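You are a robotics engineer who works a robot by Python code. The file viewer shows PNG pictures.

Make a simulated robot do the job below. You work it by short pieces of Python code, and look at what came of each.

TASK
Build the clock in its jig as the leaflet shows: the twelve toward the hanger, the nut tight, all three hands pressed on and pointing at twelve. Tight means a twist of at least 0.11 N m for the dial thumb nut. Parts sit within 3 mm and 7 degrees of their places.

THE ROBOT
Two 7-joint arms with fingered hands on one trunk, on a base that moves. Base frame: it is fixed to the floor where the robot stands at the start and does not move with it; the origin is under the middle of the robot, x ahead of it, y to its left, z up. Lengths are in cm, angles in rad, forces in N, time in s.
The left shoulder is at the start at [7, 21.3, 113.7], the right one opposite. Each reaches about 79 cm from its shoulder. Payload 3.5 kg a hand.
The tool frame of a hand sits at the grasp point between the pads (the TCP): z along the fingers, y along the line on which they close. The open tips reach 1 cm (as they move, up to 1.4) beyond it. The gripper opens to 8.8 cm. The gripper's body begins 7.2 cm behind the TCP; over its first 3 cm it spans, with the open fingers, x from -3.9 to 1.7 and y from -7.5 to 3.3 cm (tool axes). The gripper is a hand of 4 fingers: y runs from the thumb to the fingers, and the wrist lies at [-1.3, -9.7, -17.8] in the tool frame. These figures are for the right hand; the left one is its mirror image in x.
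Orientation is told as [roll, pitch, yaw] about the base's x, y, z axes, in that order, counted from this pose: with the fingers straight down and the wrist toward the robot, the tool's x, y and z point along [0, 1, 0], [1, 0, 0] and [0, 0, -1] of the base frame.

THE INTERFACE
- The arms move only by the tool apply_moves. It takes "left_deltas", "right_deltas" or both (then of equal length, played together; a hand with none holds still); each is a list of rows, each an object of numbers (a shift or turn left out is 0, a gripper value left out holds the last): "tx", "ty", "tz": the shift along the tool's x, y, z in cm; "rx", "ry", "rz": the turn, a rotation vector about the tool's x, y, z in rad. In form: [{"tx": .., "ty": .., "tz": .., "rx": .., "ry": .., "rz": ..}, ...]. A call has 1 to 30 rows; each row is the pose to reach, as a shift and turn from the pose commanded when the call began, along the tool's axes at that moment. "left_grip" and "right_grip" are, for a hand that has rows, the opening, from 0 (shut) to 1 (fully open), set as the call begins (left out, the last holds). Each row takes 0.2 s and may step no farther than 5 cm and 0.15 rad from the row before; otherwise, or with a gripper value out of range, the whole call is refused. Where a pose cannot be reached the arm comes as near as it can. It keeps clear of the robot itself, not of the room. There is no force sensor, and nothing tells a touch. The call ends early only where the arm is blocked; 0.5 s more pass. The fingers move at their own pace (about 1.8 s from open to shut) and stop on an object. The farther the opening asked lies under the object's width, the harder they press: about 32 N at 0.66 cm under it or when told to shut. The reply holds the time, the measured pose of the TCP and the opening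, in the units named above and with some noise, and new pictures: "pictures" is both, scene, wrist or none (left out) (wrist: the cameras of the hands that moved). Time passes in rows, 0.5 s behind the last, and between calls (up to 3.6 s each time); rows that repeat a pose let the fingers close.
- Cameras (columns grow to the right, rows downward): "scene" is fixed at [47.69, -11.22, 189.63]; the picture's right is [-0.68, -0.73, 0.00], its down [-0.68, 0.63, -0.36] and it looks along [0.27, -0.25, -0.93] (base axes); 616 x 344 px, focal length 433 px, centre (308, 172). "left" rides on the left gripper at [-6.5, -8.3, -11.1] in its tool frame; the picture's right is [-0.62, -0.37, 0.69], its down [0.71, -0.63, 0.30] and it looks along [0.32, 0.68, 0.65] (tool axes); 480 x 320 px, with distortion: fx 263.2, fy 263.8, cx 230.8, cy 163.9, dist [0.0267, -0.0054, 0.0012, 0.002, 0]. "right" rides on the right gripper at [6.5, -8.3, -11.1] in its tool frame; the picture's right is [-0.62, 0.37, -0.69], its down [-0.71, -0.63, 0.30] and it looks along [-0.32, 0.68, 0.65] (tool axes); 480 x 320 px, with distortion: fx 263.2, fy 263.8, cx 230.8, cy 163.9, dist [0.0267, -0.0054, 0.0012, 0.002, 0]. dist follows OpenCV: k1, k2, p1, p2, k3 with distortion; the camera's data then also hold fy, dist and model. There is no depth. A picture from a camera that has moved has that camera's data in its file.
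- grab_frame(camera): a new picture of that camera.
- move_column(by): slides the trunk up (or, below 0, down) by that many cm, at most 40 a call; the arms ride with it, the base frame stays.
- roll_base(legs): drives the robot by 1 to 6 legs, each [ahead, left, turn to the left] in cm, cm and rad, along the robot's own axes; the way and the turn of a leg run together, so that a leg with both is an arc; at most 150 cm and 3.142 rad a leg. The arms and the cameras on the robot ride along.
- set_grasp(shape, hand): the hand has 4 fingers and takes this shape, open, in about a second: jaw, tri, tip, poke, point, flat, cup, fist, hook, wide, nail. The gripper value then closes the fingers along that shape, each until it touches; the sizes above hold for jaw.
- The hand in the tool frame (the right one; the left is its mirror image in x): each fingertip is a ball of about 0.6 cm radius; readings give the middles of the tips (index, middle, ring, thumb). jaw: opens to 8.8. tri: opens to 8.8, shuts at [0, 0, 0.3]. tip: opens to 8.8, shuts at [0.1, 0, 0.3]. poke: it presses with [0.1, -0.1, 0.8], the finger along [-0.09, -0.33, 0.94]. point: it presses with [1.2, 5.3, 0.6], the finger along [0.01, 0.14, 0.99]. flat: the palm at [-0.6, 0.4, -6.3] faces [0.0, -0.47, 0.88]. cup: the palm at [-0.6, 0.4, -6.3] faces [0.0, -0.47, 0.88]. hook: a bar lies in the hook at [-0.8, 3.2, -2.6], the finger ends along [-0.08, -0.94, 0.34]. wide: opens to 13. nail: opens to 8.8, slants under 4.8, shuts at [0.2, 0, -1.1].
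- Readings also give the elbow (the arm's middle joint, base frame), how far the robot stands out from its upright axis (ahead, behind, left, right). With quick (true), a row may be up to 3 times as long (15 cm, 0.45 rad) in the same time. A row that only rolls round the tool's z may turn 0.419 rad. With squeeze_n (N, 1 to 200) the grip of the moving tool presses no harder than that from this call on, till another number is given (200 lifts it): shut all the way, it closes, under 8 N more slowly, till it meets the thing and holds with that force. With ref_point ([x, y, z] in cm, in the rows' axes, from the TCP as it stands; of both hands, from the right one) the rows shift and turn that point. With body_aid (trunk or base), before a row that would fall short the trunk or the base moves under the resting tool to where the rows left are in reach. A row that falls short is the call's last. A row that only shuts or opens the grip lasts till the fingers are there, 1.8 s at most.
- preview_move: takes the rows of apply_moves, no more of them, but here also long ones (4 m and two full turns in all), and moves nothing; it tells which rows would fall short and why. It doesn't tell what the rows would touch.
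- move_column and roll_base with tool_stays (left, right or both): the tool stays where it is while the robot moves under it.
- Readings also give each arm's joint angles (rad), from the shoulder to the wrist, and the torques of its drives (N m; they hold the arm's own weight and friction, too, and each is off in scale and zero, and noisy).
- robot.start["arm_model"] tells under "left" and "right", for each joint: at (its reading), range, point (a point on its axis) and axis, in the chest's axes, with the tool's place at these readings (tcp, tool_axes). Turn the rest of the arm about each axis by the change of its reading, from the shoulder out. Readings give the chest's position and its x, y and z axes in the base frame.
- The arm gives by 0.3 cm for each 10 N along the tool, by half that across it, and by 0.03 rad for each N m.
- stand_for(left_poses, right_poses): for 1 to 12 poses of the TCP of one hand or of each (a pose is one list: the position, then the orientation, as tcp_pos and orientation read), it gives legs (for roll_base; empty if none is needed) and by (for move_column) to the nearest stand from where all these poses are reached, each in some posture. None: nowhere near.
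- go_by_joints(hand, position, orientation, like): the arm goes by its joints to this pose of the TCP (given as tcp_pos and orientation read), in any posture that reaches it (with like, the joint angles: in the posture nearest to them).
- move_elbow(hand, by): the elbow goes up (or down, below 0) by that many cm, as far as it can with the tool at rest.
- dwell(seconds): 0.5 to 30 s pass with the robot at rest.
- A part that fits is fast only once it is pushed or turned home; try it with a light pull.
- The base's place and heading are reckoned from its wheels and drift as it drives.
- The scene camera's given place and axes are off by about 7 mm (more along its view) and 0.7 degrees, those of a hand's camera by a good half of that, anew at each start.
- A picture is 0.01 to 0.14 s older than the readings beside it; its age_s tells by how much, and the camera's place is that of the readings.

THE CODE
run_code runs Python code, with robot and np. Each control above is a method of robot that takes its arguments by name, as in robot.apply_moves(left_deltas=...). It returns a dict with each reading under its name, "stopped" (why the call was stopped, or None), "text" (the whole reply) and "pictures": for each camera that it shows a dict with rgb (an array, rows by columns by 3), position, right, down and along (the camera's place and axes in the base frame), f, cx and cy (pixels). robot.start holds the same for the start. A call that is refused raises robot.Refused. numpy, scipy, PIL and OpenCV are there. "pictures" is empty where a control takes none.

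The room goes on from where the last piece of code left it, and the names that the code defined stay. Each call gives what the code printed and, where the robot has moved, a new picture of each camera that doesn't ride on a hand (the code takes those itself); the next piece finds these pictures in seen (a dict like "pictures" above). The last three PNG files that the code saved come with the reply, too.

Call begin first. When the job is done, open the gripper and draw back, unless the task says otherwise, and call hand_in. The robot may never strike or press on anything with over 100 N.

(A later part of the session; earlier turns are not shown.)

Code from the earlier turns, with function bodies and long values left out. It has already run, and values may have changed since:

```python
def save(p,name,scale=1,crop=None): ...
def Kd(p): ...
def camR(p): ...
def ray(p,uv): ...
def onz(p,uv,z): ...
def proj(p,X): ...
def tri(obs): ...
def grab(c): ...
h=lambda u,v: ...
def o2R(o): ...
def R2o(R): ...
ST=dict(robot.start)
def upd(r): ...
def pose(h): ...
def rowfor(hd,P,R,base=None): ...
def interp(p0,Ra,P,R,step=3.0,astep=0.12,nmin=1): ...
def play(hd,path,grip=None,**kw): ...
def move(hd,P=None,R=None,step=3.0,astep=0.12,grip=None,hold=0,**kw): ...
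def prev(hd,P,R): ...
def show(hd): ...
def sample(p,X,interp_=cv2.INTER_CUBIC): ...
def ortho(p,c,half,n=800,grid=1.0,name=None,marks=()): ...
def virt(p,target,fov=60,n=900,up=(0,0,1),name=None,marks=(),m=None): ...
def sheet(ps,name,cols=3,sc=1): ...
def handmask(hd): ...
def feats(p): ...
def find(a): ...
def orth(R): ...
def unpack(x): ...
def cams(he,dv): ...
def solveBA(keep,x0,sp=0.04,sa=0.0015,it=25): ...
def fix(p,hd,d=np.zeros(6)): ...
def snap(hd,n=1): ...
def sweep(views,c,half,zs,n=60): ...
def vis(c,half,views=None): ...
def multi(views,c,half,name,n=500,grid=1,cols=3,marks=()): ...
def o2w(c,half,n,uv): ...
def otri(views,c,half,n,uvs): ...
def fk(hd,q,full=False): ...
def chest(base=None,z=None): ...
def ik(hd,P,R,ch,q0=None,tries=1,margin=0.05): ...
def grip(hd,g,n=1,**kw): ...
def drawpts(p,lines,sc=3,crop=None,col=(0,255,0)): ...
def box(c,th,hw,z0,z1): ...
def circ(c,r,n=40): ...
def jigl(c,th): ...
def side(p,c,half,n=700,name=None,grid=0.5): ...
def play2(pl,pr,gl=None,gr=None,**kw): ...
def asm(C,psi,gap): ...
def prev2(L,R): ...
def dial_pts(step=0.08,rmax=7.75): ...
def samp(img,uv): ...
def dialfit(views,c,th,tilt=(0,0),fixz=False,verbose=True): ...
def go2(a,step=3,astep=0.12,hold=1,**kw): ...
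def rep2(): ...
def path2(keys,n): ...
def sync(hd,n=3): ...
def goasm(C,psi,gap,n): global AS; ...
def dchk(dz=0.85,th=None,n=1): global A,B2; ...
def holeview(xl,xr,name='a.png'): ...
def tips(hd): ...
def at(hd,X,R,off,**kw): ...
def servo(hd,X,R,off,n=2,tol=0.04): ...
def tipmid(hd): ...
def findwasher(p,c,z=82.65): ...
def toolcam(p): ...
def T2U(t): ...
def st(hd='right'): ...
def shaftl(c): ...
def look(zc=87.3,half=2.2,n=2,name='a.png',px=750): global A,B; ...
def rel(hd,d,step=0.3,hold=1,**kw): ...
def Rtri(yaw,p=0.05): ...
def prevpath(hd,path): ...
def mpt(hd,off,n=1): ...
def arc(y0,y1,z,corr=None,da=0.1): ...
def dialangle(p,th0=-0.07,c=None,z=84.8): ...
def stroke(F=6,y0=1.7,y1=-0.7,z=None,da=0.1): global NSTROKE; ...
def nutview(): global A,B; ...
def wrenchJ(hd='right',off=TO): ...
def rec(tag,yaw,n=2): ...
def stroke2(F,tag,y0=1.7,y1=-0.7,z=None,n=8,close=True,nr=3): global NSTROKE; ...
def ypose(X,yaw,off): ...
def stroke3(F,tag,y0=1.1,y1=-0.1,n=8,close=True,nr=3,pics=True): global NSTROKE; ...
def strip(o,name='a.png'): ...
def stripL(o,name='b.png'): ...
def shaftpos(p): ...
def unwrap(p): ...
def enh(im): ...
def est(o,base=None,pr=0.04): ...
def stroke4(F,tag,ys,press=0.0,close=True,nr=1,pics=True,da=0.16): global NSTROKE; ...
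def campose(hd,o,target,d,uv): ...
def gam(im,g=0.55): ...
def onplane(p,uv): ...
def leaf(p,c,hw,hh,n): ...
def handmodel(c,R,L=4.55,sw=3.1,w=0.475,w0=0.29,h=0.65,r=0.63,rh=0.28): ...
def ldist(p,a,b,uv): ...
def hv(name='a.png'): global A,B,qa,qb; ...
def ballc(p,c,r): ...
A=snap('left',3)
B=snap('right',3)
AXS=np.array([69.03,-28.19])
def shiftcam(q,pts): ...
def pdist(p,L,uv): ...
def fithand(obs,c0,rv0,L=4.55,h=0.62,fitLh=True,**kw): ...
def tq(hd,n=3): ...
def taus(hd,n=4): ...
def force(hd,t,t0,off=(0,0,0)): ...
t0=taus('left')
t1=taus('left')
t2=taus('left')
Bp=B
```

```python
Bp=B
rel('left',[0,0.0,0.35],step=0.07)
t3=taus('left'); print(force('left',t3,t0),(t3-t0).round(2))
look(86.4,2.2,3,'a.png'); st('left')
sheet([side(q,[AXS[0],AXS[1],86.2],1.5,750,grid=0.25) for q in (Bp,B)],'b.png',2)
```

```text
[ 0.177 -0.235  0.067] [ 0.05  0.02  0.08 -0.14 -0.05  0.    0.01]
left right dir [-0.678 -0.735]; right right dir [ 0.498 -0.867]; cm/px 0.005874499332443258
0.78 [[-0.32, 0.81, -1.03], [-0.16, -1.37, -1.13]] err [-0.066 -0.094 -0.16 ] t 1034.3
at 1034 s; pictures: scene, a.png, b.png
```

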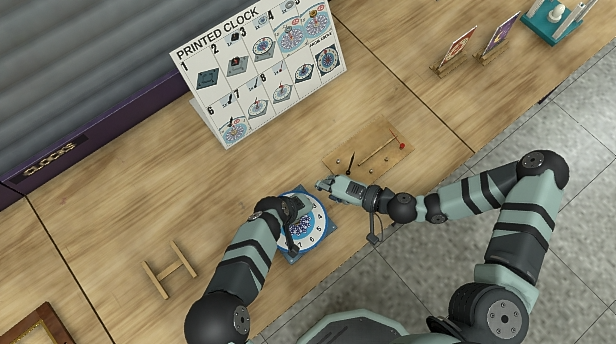

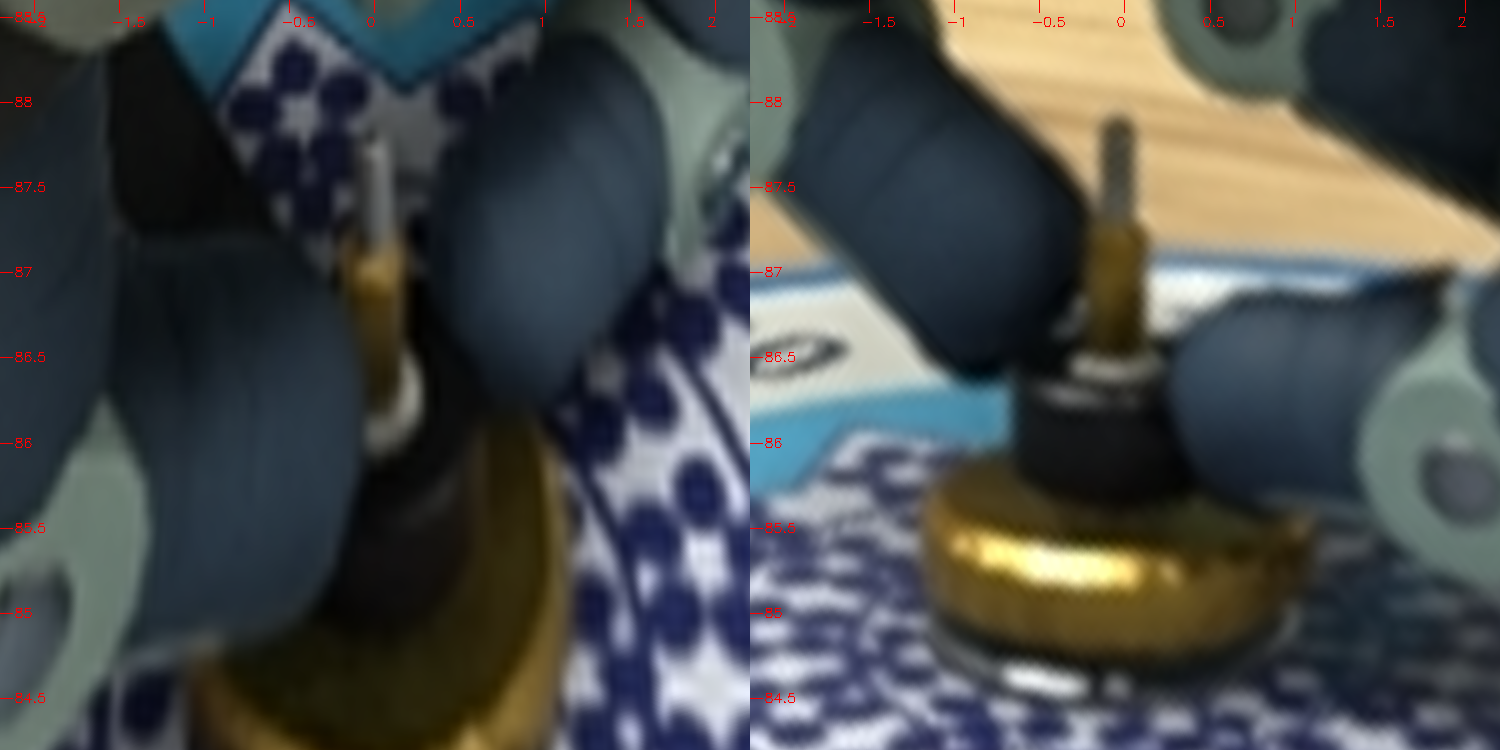

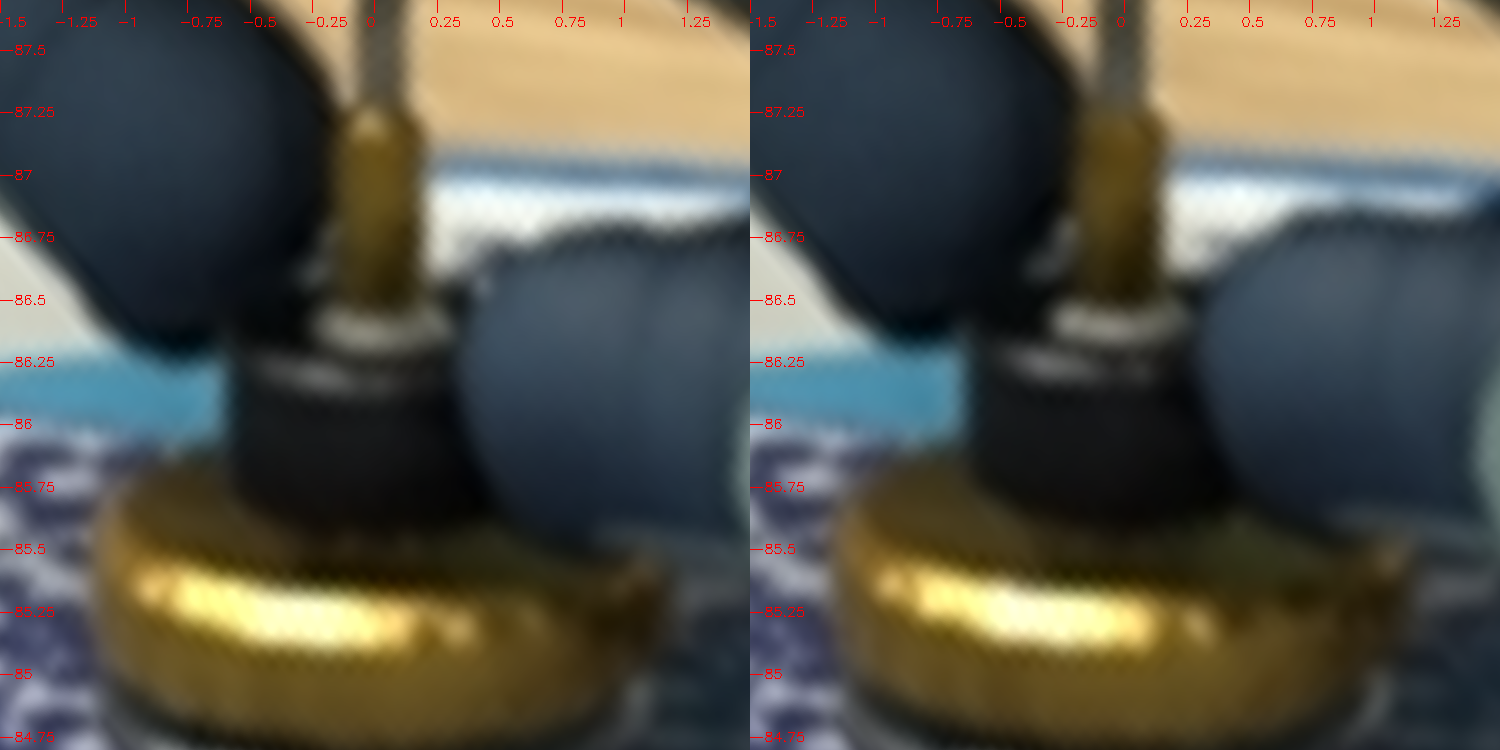

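```python
Bp=B
rel('left',[0,0.0,0.2],step=0.07)
t3=taus('left'); print(force('left',t3,t0),(t3-t0).round(2))
look(86.4,2.2,3,'a.png'); st('left')
sheet([side(q,[AXS[0],AXS[1],86.2],1.5,750,grid=0.25) for q in (Bp,B)],'b.png',2)
```

```text
[ 0.364 -0.203  1.235] [ 0.56  0.28  0.26 -0.46 -0.11  0.08 -0.  ]
left right dir [-0.68  -0.733]; right right dir [ 0.498 -0.867]; cm/px 0.005874499332443258
0.75 [[-0.32, 0.81, -1.03], [-0.16, -1.37, -1.13]] err [ 0.004  0.076 -0.2  ] t 1038.2
at 1038 s; pictures: scene, a.png, b.png
```

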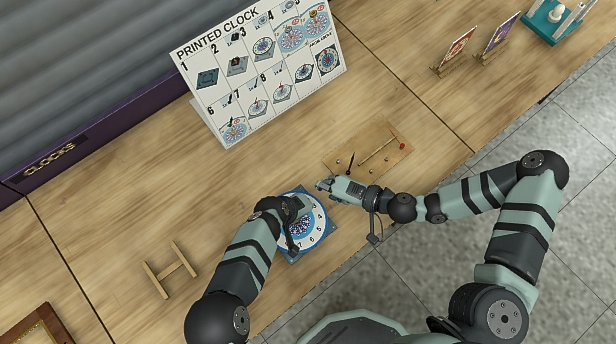

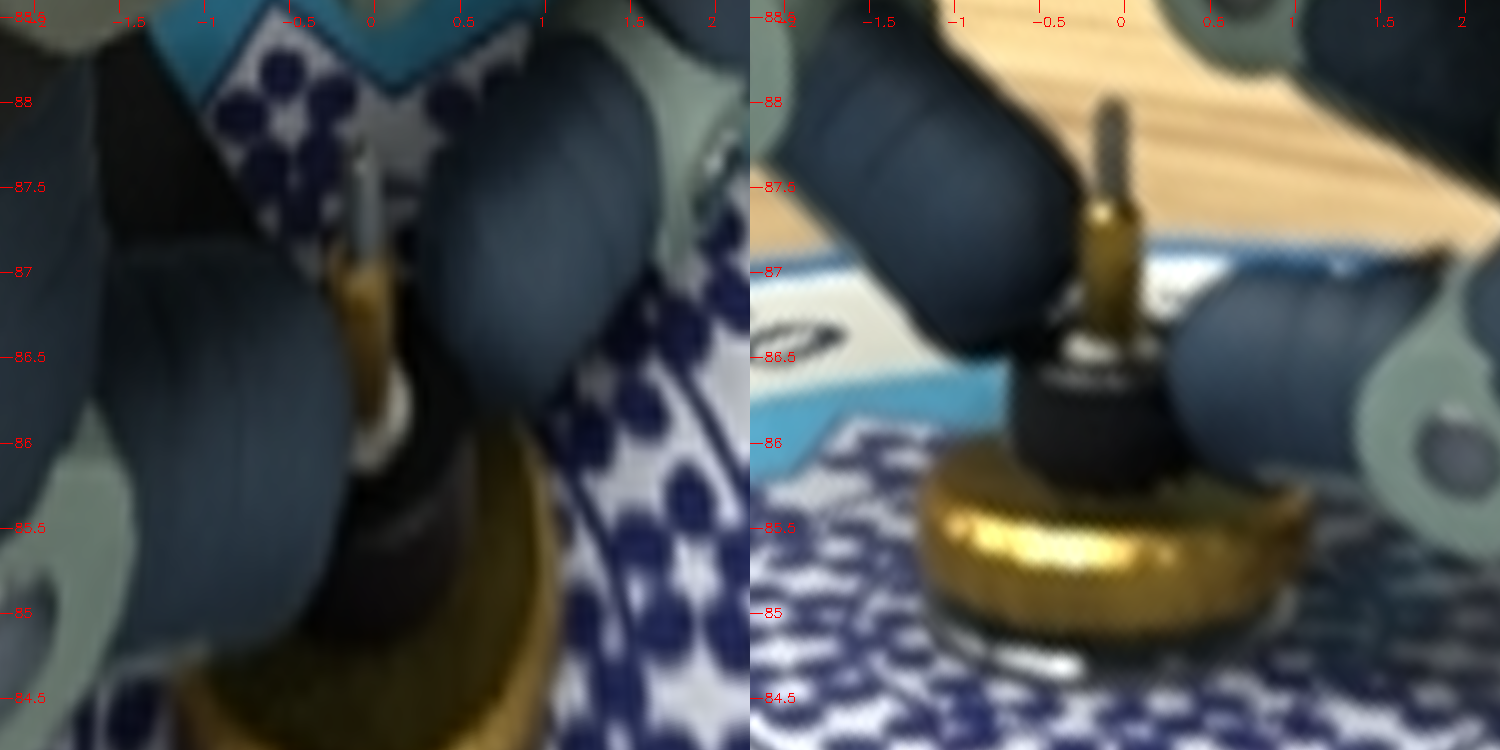

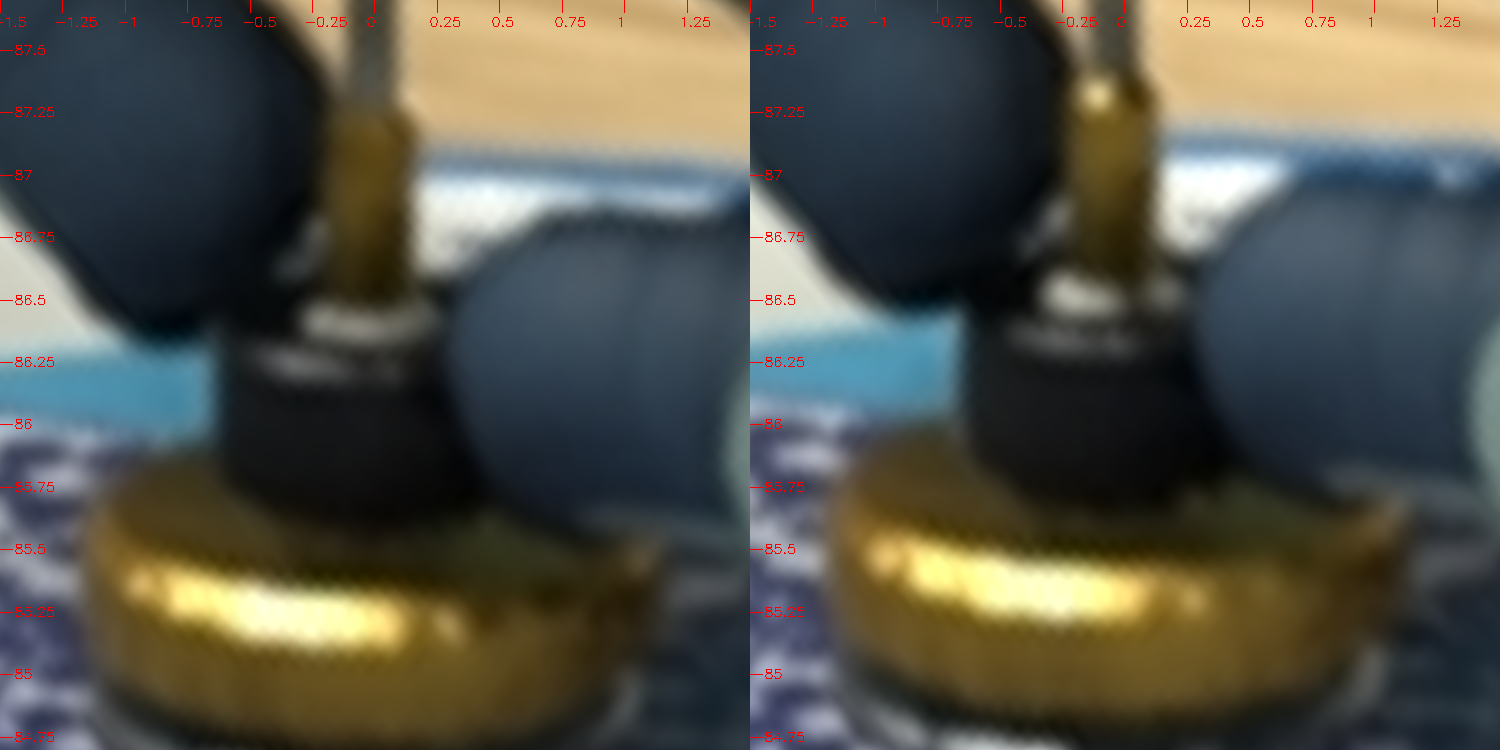

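```python
rel('left',[0,-0.03,-0.4],step=0.07)
t3=taus('left',2); print(force('left',t3,t0))
grip('left',2.6/8.8,n=5); st('left')
rel('left',[0,0,0.6],step=0.15,hold=0)
rel('left',[0,0,4],step=0.7)
look(86.6,2.2,3,'a.png'); st('left')
virt(B,[70.5,-28.3,86.3],30,1100,name='b.png',m=700);
ortho(A,[70.5,-28.3,85.8],6,800,name='c.png');
```

```text
[ 0.219 -0.655 -3.441]
2.59 [[-0.18, 1.88, -1.07], [-0.19, -2.01, -1.11]] err [-0.076 -0.074 -0.22 ] t 1042.8
left right dir [-0.68  -0.734]; right right dir [ 0.498 -0.867]; cm/px 0.005874499332443258
2.59 [[-0.18, 1.88, -1.07], [-0.19, -2.01, -1.11]] err [-0.026 -0.114 -0.14 ] t 1046.6
at 1047 s; pictures: scene, a.png, b.png, c.png
```

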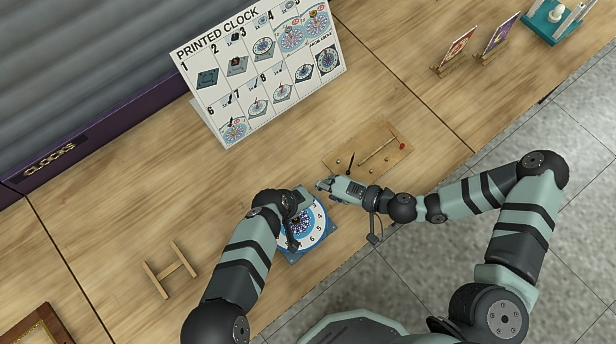

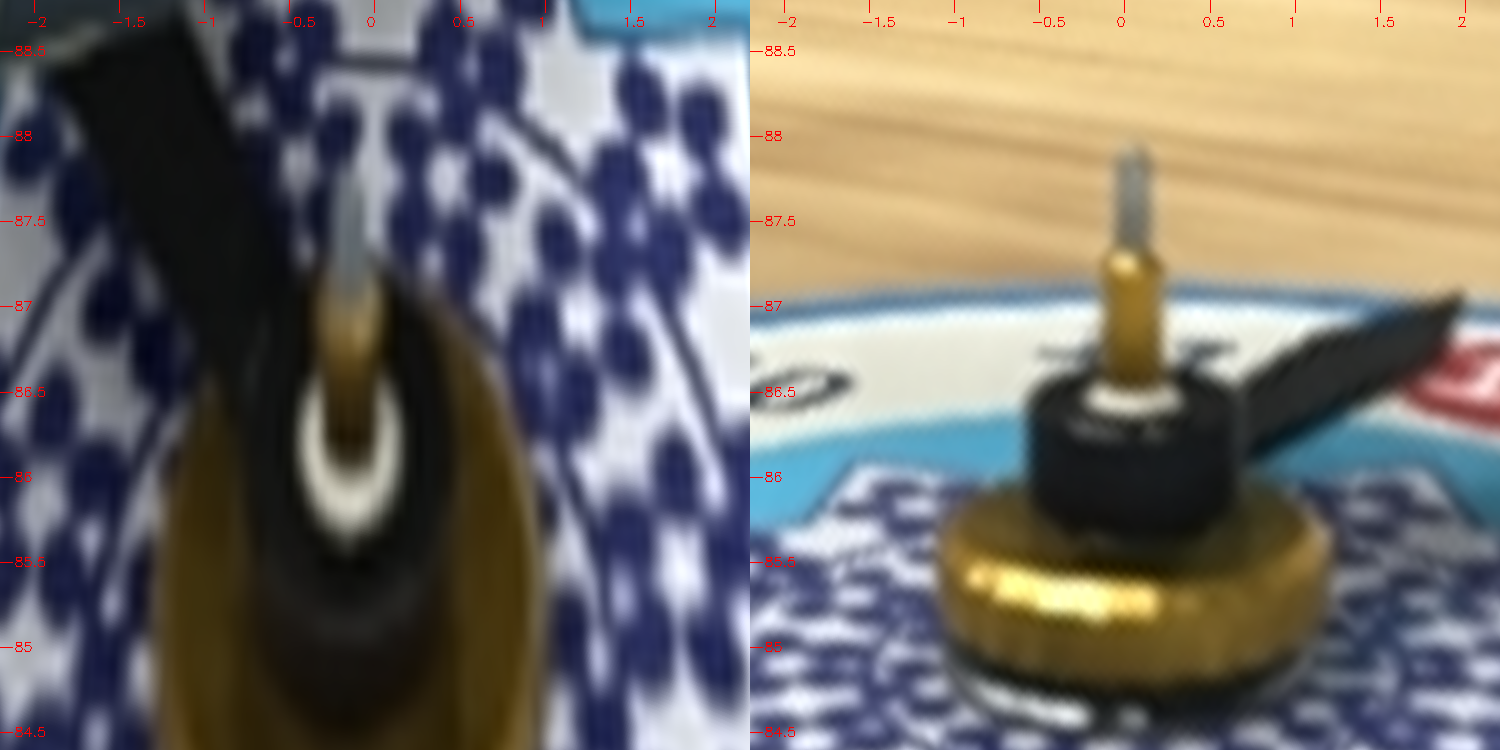

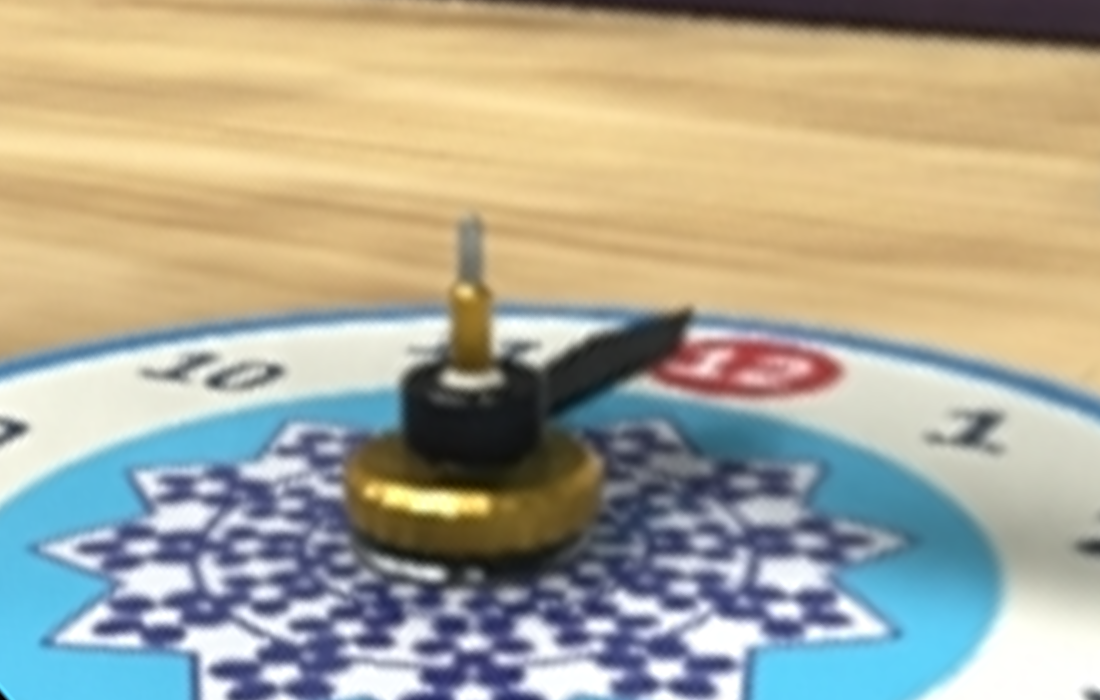

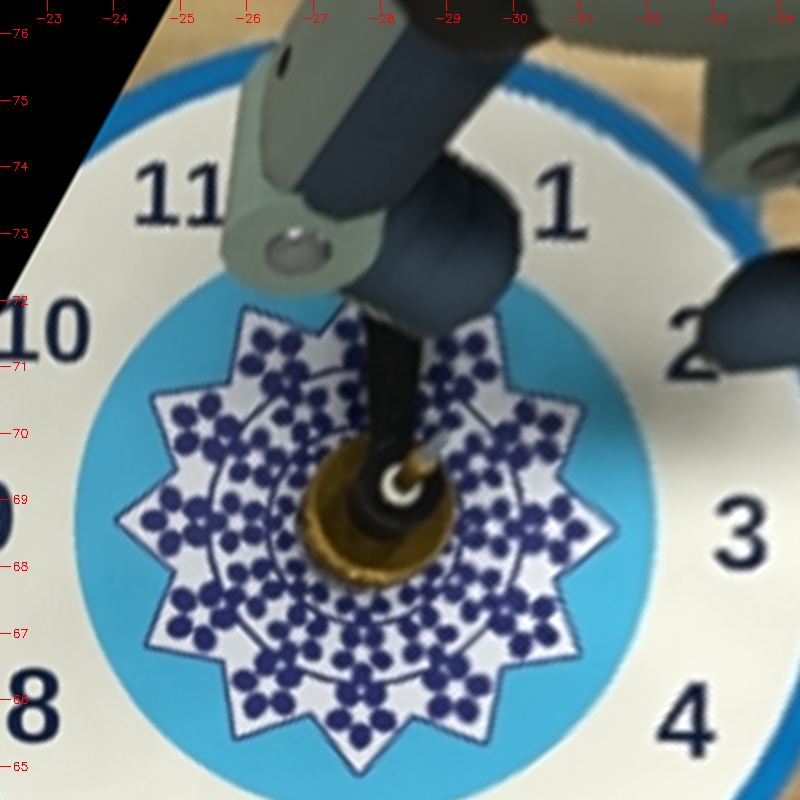

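```python
MH=np.array([69.68,-47.59]); Rm=o2R([0,0,0.526])
rel('right',[0,-3,4],step=1.5,hold=0)
move('right',np.r_[MH,88.5],Rm,step=2,hold=1)
move('left',[76,-31,97],[0,0,-1.6],step=2,hold=1)
A=snap('left',3); B=snap('right',3); print(A['position'])
print(dialangle(A,-0.03,AXS))
ortho(A,[70.5,-28.3,85.9],6,900,name='a.png');
ortho(B,[70.5,-49,82.6],6,900,name='b.png');
```

```text
[ 69.836 -22.621 107.872]
(np.float64(13.4222993850708), array([ 68.938, -28.35 ,  -0.023]))
at 1052 s; pictures: scene, a.png, b.png
```

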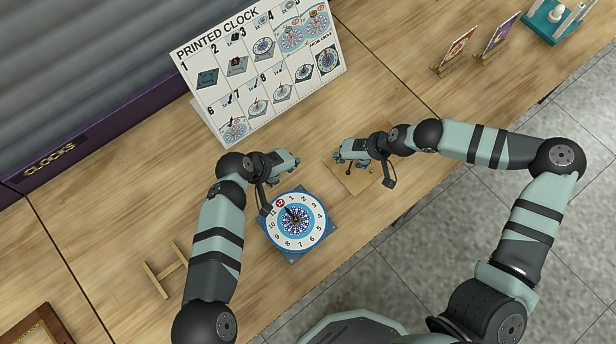

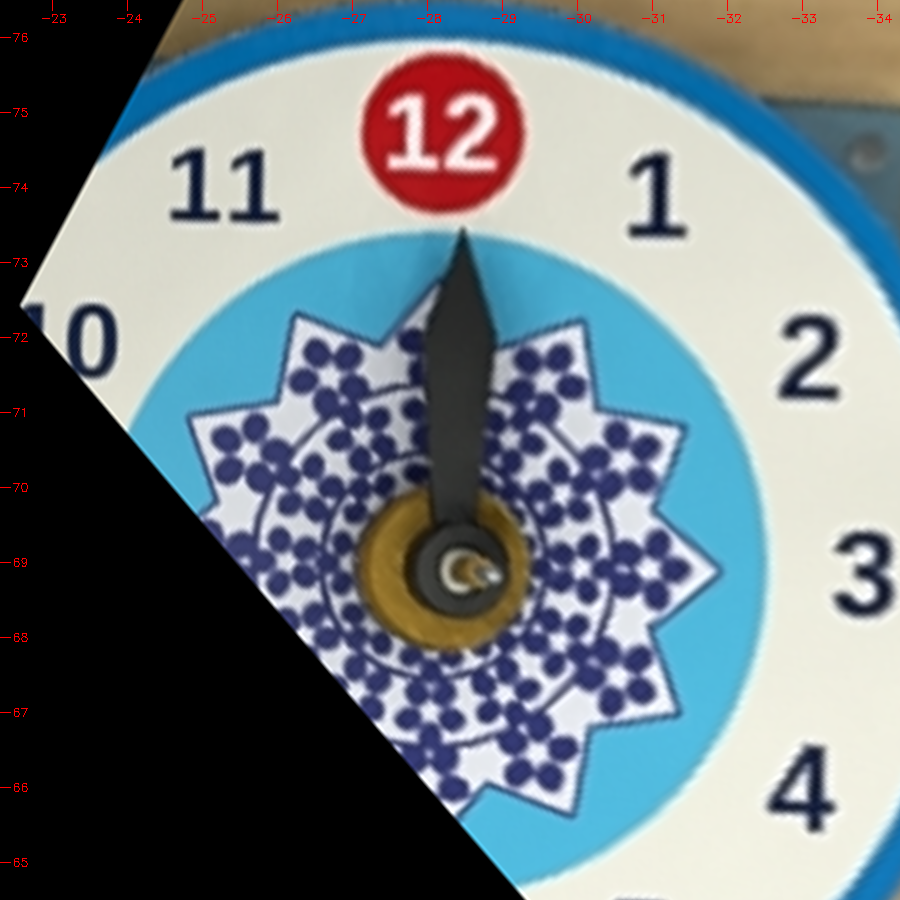

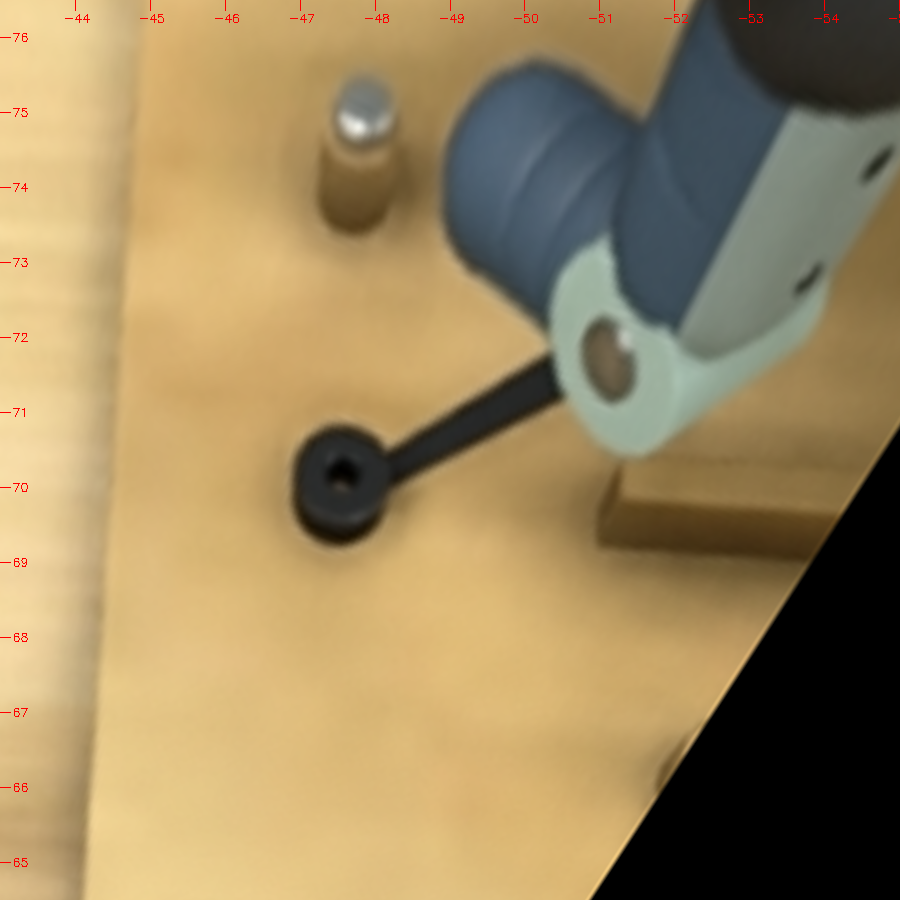

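```python
T=np.r_[MH,83.2]
for o in ([0,-0.65,-1.0],[0,-0.65,-1.35],[0,-0.8,-1.0],[0,-0.5,-1.0],[0,-0.65,-1.6]):
    for uv in ((345,100),(370,130),(390,170)):
        P,R,C=campose('left',o,T,19,uv); print(o,uv,P.round(1),C.round(1))
print(tipmid('right'), ST['right_fingertips'])
```

```text
[0, -0.65, -1.0] (345, 100) [ 74.  -39.   84.4] [ 61.5 -31.1  88.1]
[0, -0.65, -1.0] (370, 130) [ 74.  -39.8  86.7] [ 61.6 -32.   90.4]
[0, -0.65, -1.0] (390, 170) [ 73.7 -41.3  89. ] [ 61.3 -33.5  92.7]
[0, -0.65, -1.35] (345, 100) [ 76.7 -41.   84.4] [ 67.7 -29.3  88.1]
[0, -0.65, -1.35] (370, 130) [ 76.4 -41.8  86.7] [ 67.4 -30.2  90.4]
[0, -0.65, -1.35] (390, 170) [ 75.7 -43.1  89. ] [ 66.6 -31.4  92.7]
[0, -0.8, -1.0] (345, 100) [ 73.9 -38.9  83.6] [ 61.3 -30.7  85.3]
[0, -0.8, -1.0] (370, 130) [ 73.8 -39.4  86. ] [ 61.1 -31.2  87.7]
[0, -0.8, -1.0] (390, 170) [ 73.3 -40.6  88.5] [ 60.6 -32.4  90.2]
[0, -0.5, -1.0] (345, 100) [ 74.1 -39.2  85.1] [ 62.  -31.9  90.8]
[0, -0.5, -1.0] (370, 130) [ 74.3 -40.3  87.3] [ 62.3 -33.1  92.9]
[0, -0.5, -1.0] (390, 170) [ 74.2 -42.   89.4] [ 62.2 -34.8  95.1]
[0, -0.65, -1.6] (345, 100) [ 78.1 -42.9  84.4] [ 72.3 -29.4  88.1]
[0, -0.65, -1.6] (370, 130) [ 77.7 -43.6  86.7] [ 71.8 -30.1  90.4]
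[0, -0.65, -1.6] (390, 170) [ 76.6 -44.7  89. ] [ 70.7 -31.2  92.7]
[ 0.135  0.015 -1.045] [[0.22, 1.99, -1.02], [-0.73, -0.28, -3.98], [-2.12, -0.51, -4.72], [0.05, -1.96, -1.07]]
at 1052 s; pictures: none, as the robot has not moved
```

```python
P,R,C=campose('left',[0,-0.6,-1.15],T,25.5,(365,135)); print(P,C, prev('left',P,R))
move('left',P+[0,0,4],R,step=2); move('left',P,R,step=1.5,hold=1)
grip('right',2.4/8.8,n=3)
OFFR=np.array([0.22,-0.03,-1.05])
at('right',np.r_[MH+[0.1,0.05],85.6],Rm,OFFR,step=1,hold=1)
A=snap('left',3);B=snap('right',3); st('right')
multi([A,B],[69.7,-47.6,83.08],2.5,'a.png',n=750,grid=0.5,cols=2)
virt(A,[69.7,-47.6,84],30,1100,name='b.png',m=700);
```

```text
[ 72.824 -35.341  89.683] [ 61.765 -25.924  94.072] every row is in reach
left fingertips at the last pose, as now bent (base frame): [[73.0, -36.3, 91.6], [72.4, -32.8, 92.7], [73.4, -31.7, 93.1], [71.7, -33.4, 89.3]]
2.35 [[0.16, 1.8, -1.05], [0.09, -1.82, -1.2]] err [-0.126  0.055  0.   ] t 1058.4
at 1058 s; pictures: scene, a.png, b.png
```

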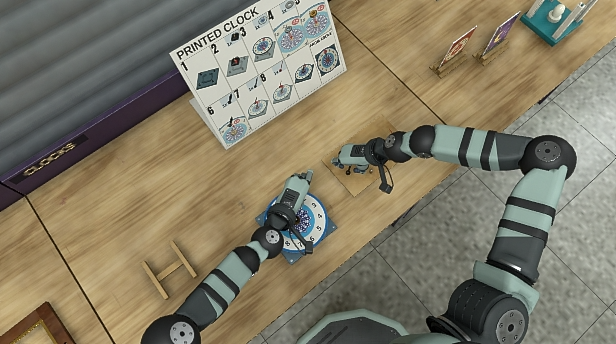

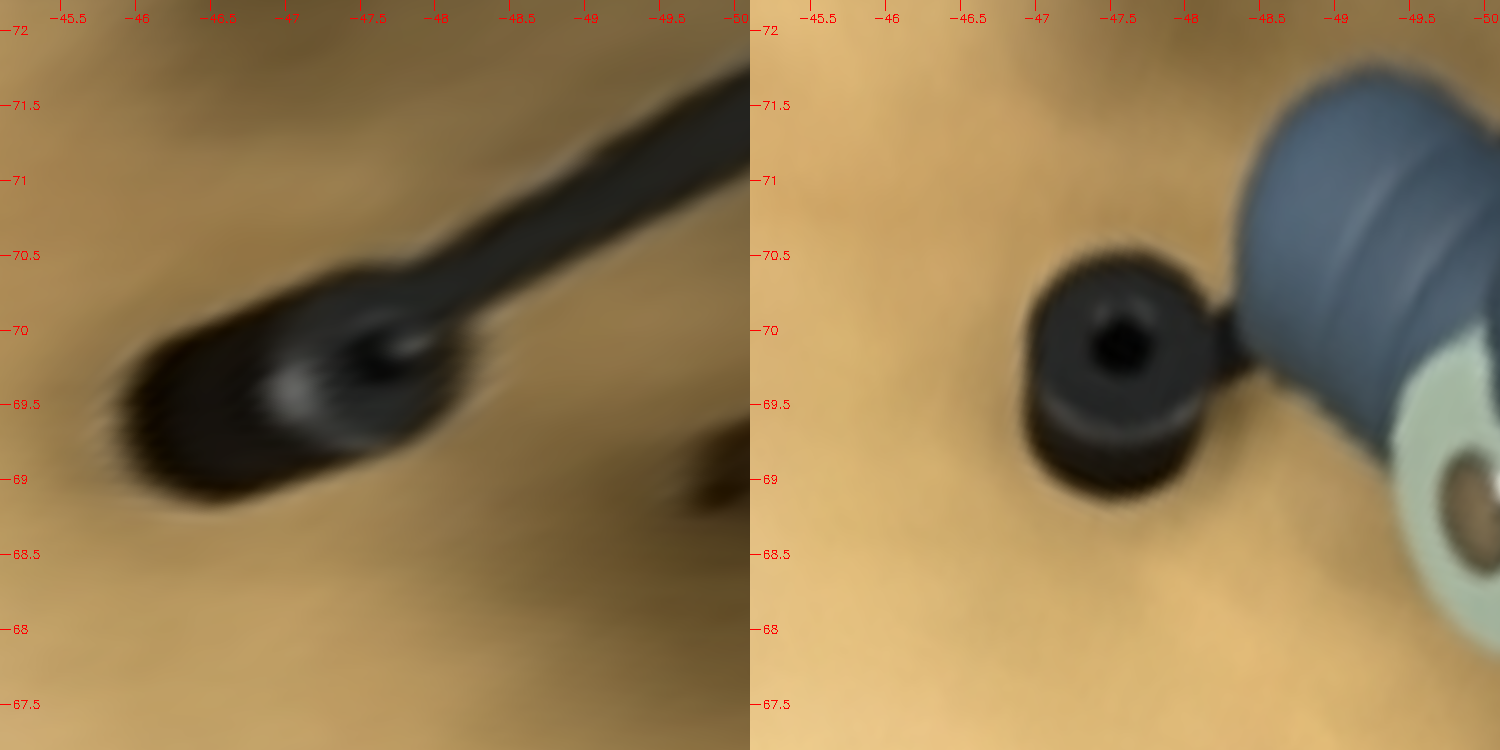

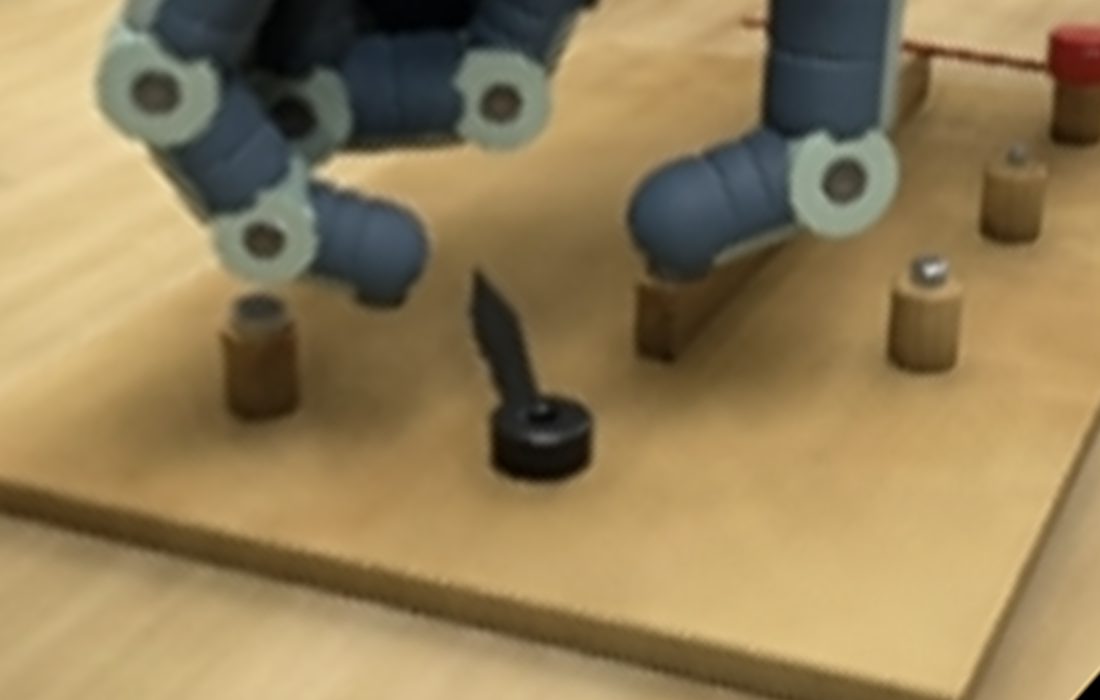

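```python
MH=np.array([69.86,-47.58])
at('right',np.r_[MH,83.6],Rm,OFFR,step=0.4,hold=1)
def look2(c,half,name='a.png',n=3,px=750,g=1.0):
    global A,B
    B=snap('right',n);A=snap('left',n); ims=[]
    for p in(A,B):
        im=side(p,c,half,px); ims.append(gam(im,g) if g!=1 else im)
        a=np.array(c)-p['position'];a[2]=0;a/=np.linalg.norm(a); print(p['hand'],'right dir',np.array([a[1],-a[0]]),end='; ')
    print(); sheet(ims,name,2)
look2(np.r_[MH,83.3],2.5); st('right'); print(tips('right')[[0,3]], mpt('right',OFFR,3))
```

```text
left right dir [-0.936 -0.353]; right right dir [-0.121 -0.993]; 
2.35 [[0.16, 1.8, -1.05], [0.09, -1.82, -1.2]] err [ 0.004 -0.065  0.13 ] t 1060.9
[[ 71.478 -46.772  83.722]
 [ 68.383 -48.649  83.887]] [ 69.865 -47.639  83.726]
at 1062 s; pictures: scene, a.png
```

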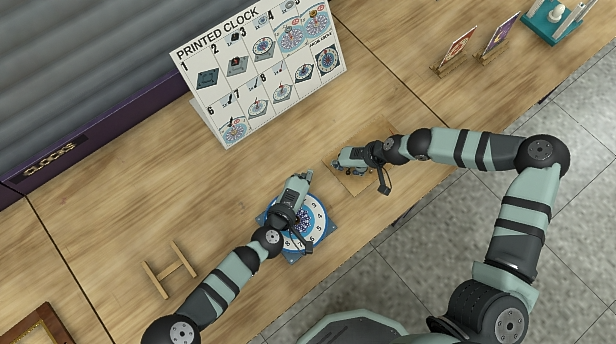

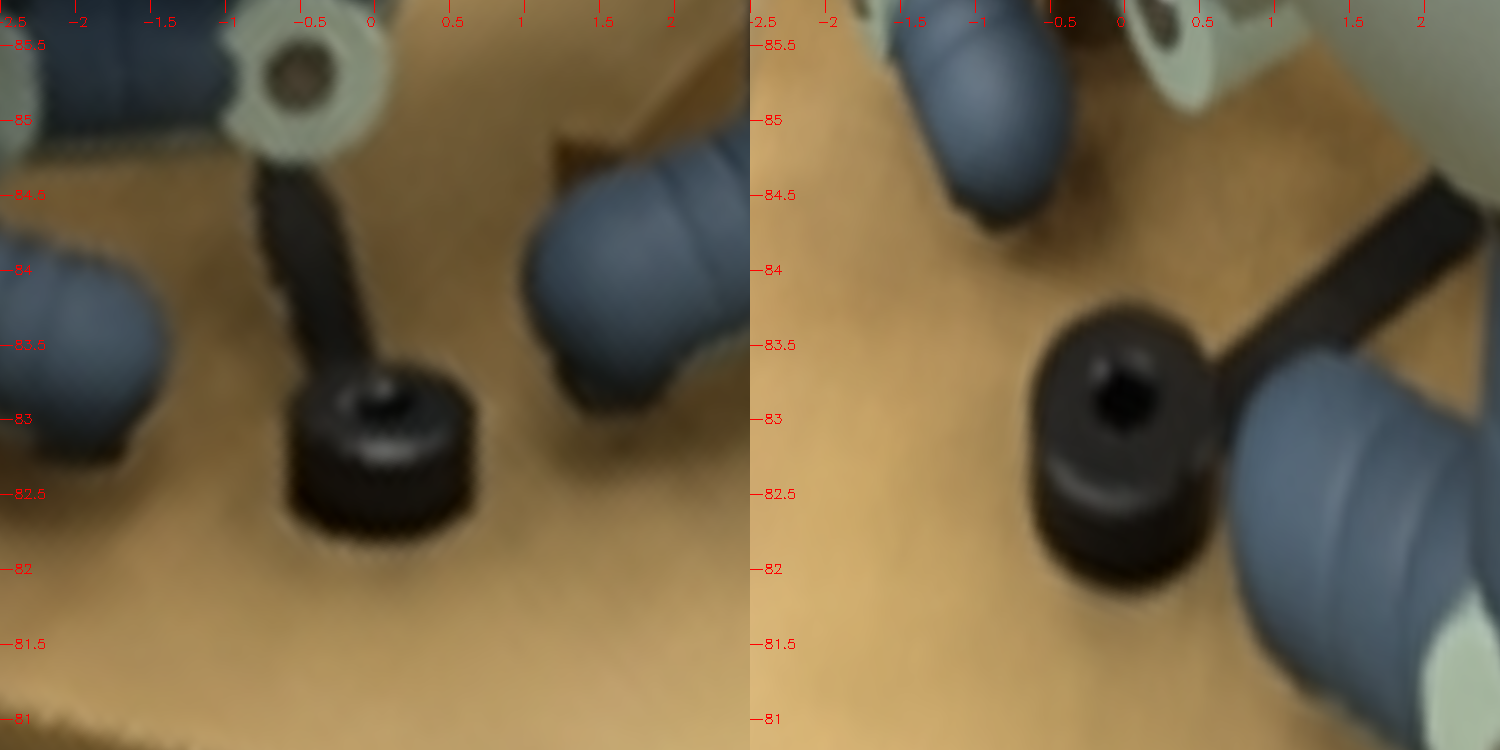

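```python
t0=taus('right',2)
at('right',np.r_[MH+[-0.04,-0.02],83.1],Rm,OFFR,step=0.15,hold=1)
print(force('right',taus('right',2),t0)); st('right')
grip('right',0,n=8,squeeze_n=3); st('right')
print(force('right',taus('right',2),t0))
look2(np.r_[MH,83.3],2.2); st('right')
```

```text
[-1.519 -0.452 -2.212]
2.4 [[0.22, 1.82, -1.07], [0.09, -1.82, -1.2]] err [-0.036  0.085  0.1  ] t 1065.0
0.81 [[0.31, 0.84, -1.0], [0.18, -1.27, -1.21]] err [-0.056  0.085  0.09 ] t 1067.2
[-1.057 -0.48  -1.923]
left right dir [-0.936 -0.353]; right right dir [-0.135 -0.991]; 
0.81 [[0.31, 0.84, -1.0], [0.18, -1.16, -1.16]] err [-0.066  0.085  0.09 ] t 1069.3
at 1069 s; pictures: scene, a.png
```

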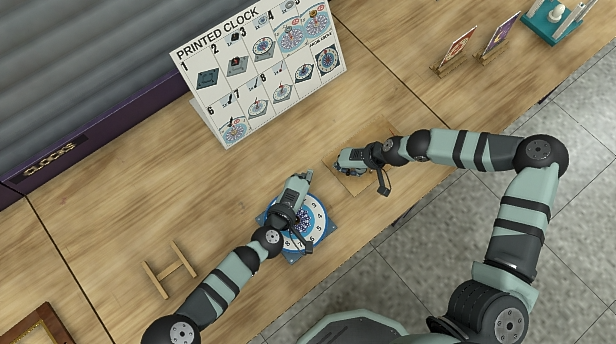

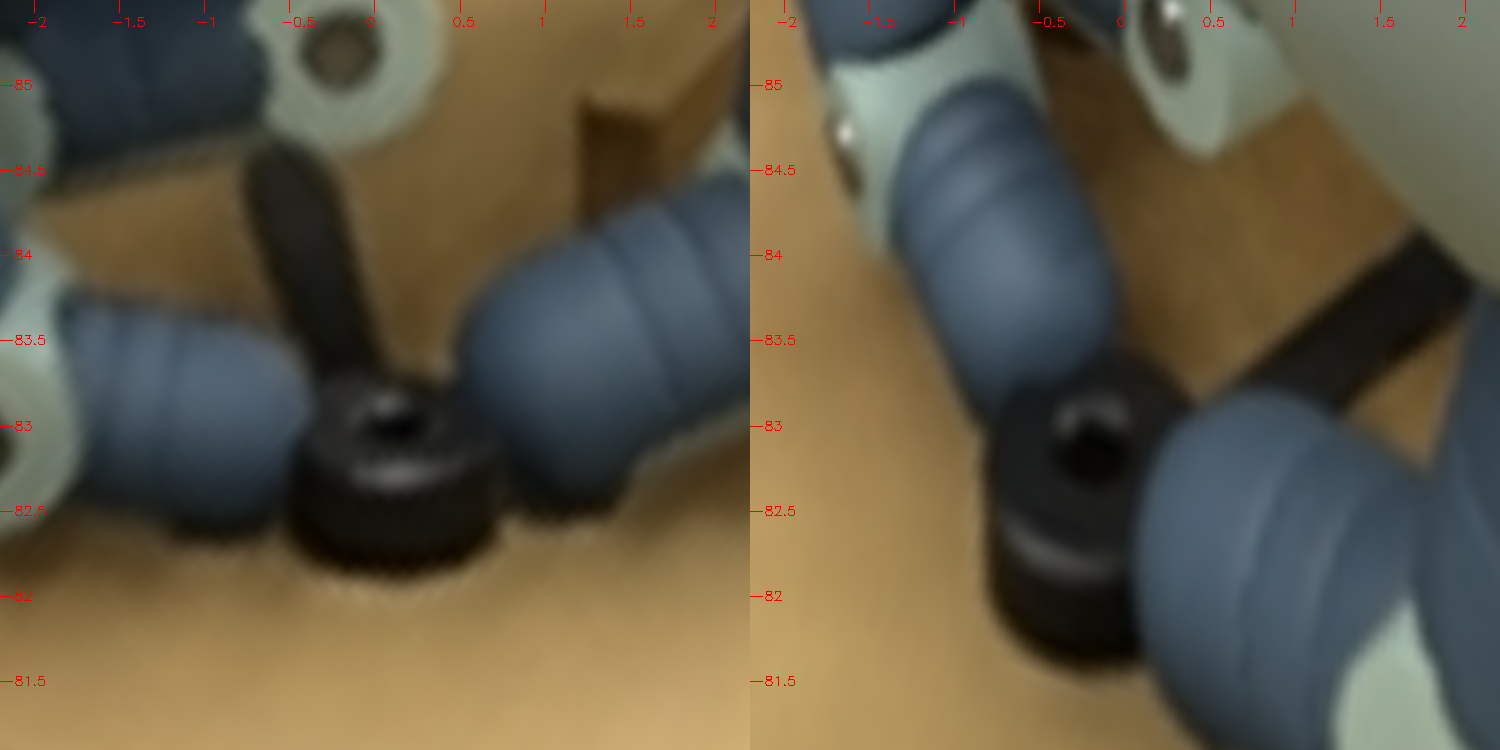

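```python
rel('right',[0,0,0.9],step=0.13)
look2(np.r_[MH,83.8],2.2); st('right')
virt(A,[69.7,-47.6,84],30,1100,name='b.png',m=700);
```

```text
left right dir [-0.936 -0.353]; right right dir [-0.135 -0.991]; 
0.79 [[0.3, 0.72, -1.03], [0.25, -1.27, -1.21]] err [-0.086 -0.045 -0.1  ] t 1071.9
at 1072 s; pictures: scene, a.png, b.png
```

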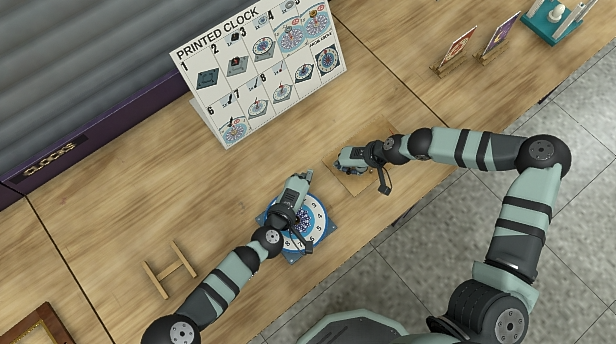

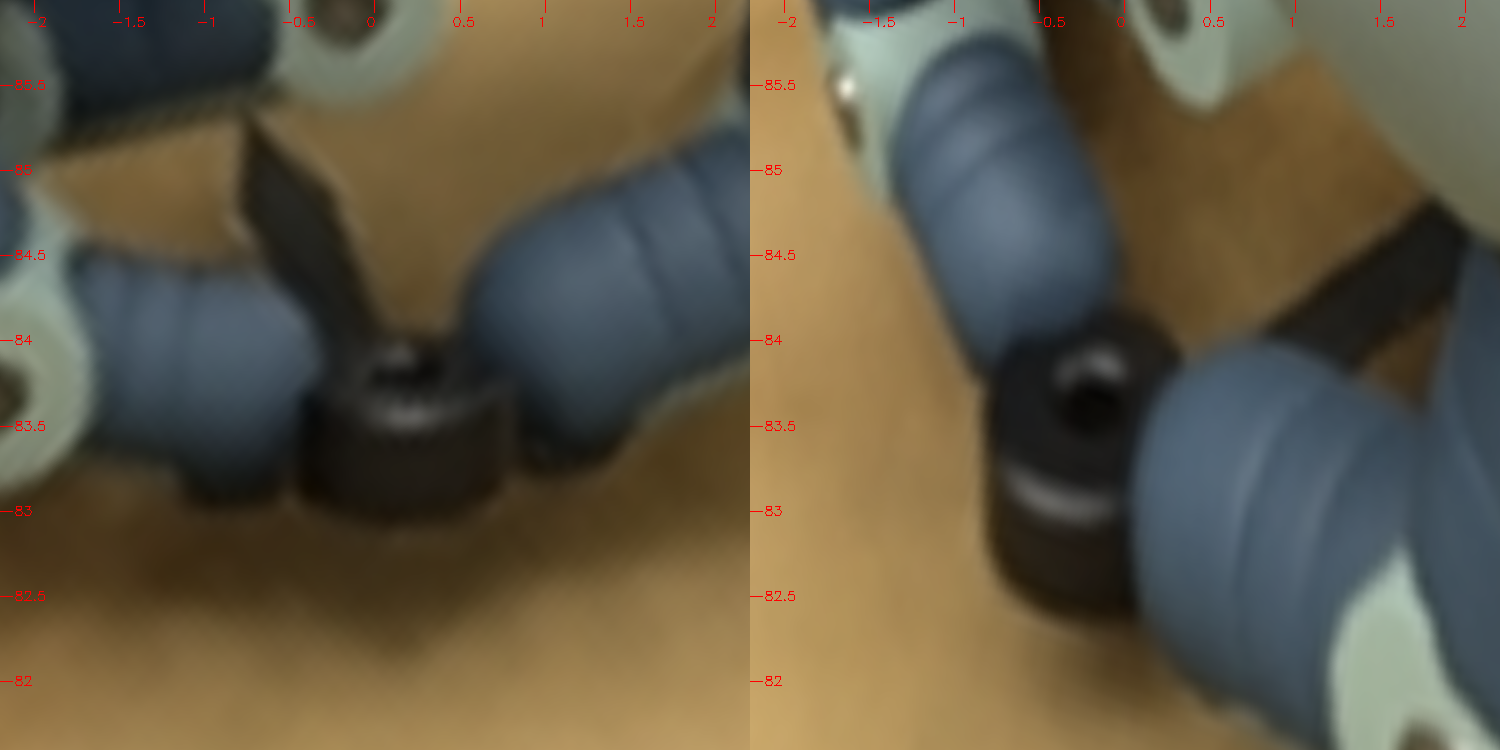

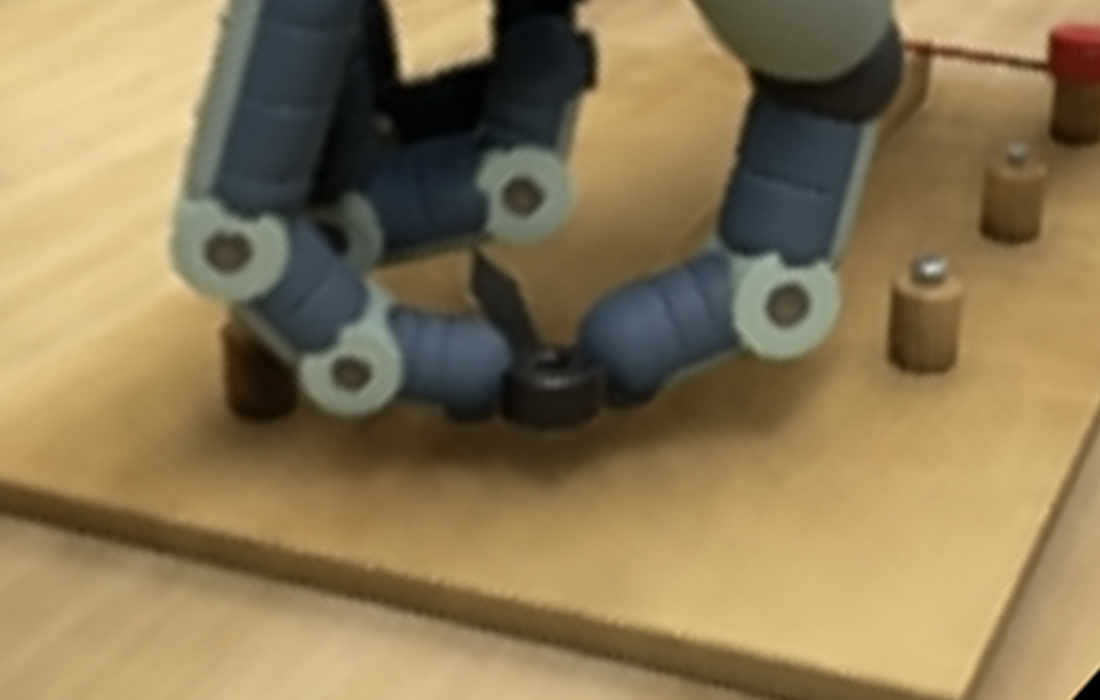

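```python
rel('right',[0,0,1.5],step=0.25)
A1=snap('left',3);B1=snap('right',3); st('right')
upd(robot.dwell(seconds=4))
A=snap('left',3);B=snap('right',3); st('right')
c=np.r_[MH,85.2]
sheet([virt(q,c+[0.5,-1,0],22,750)['rgb'] for q in (A1,B1,A,B)],'a.png',2)
```

```text
0.8 [[0.3, 0.72, -1.03], [0.25, -1.27, -1.21]] err [ 0.024 -0.035 -0.1  ] t 1074.4
0.8 [[0.3, 0.72, -1.03], [0.25, -1.27, -1.21]] err [ 0.024 -0.035 -0.1  ] t 1079.5
at 1079 s; pictures: scene, a.png
```

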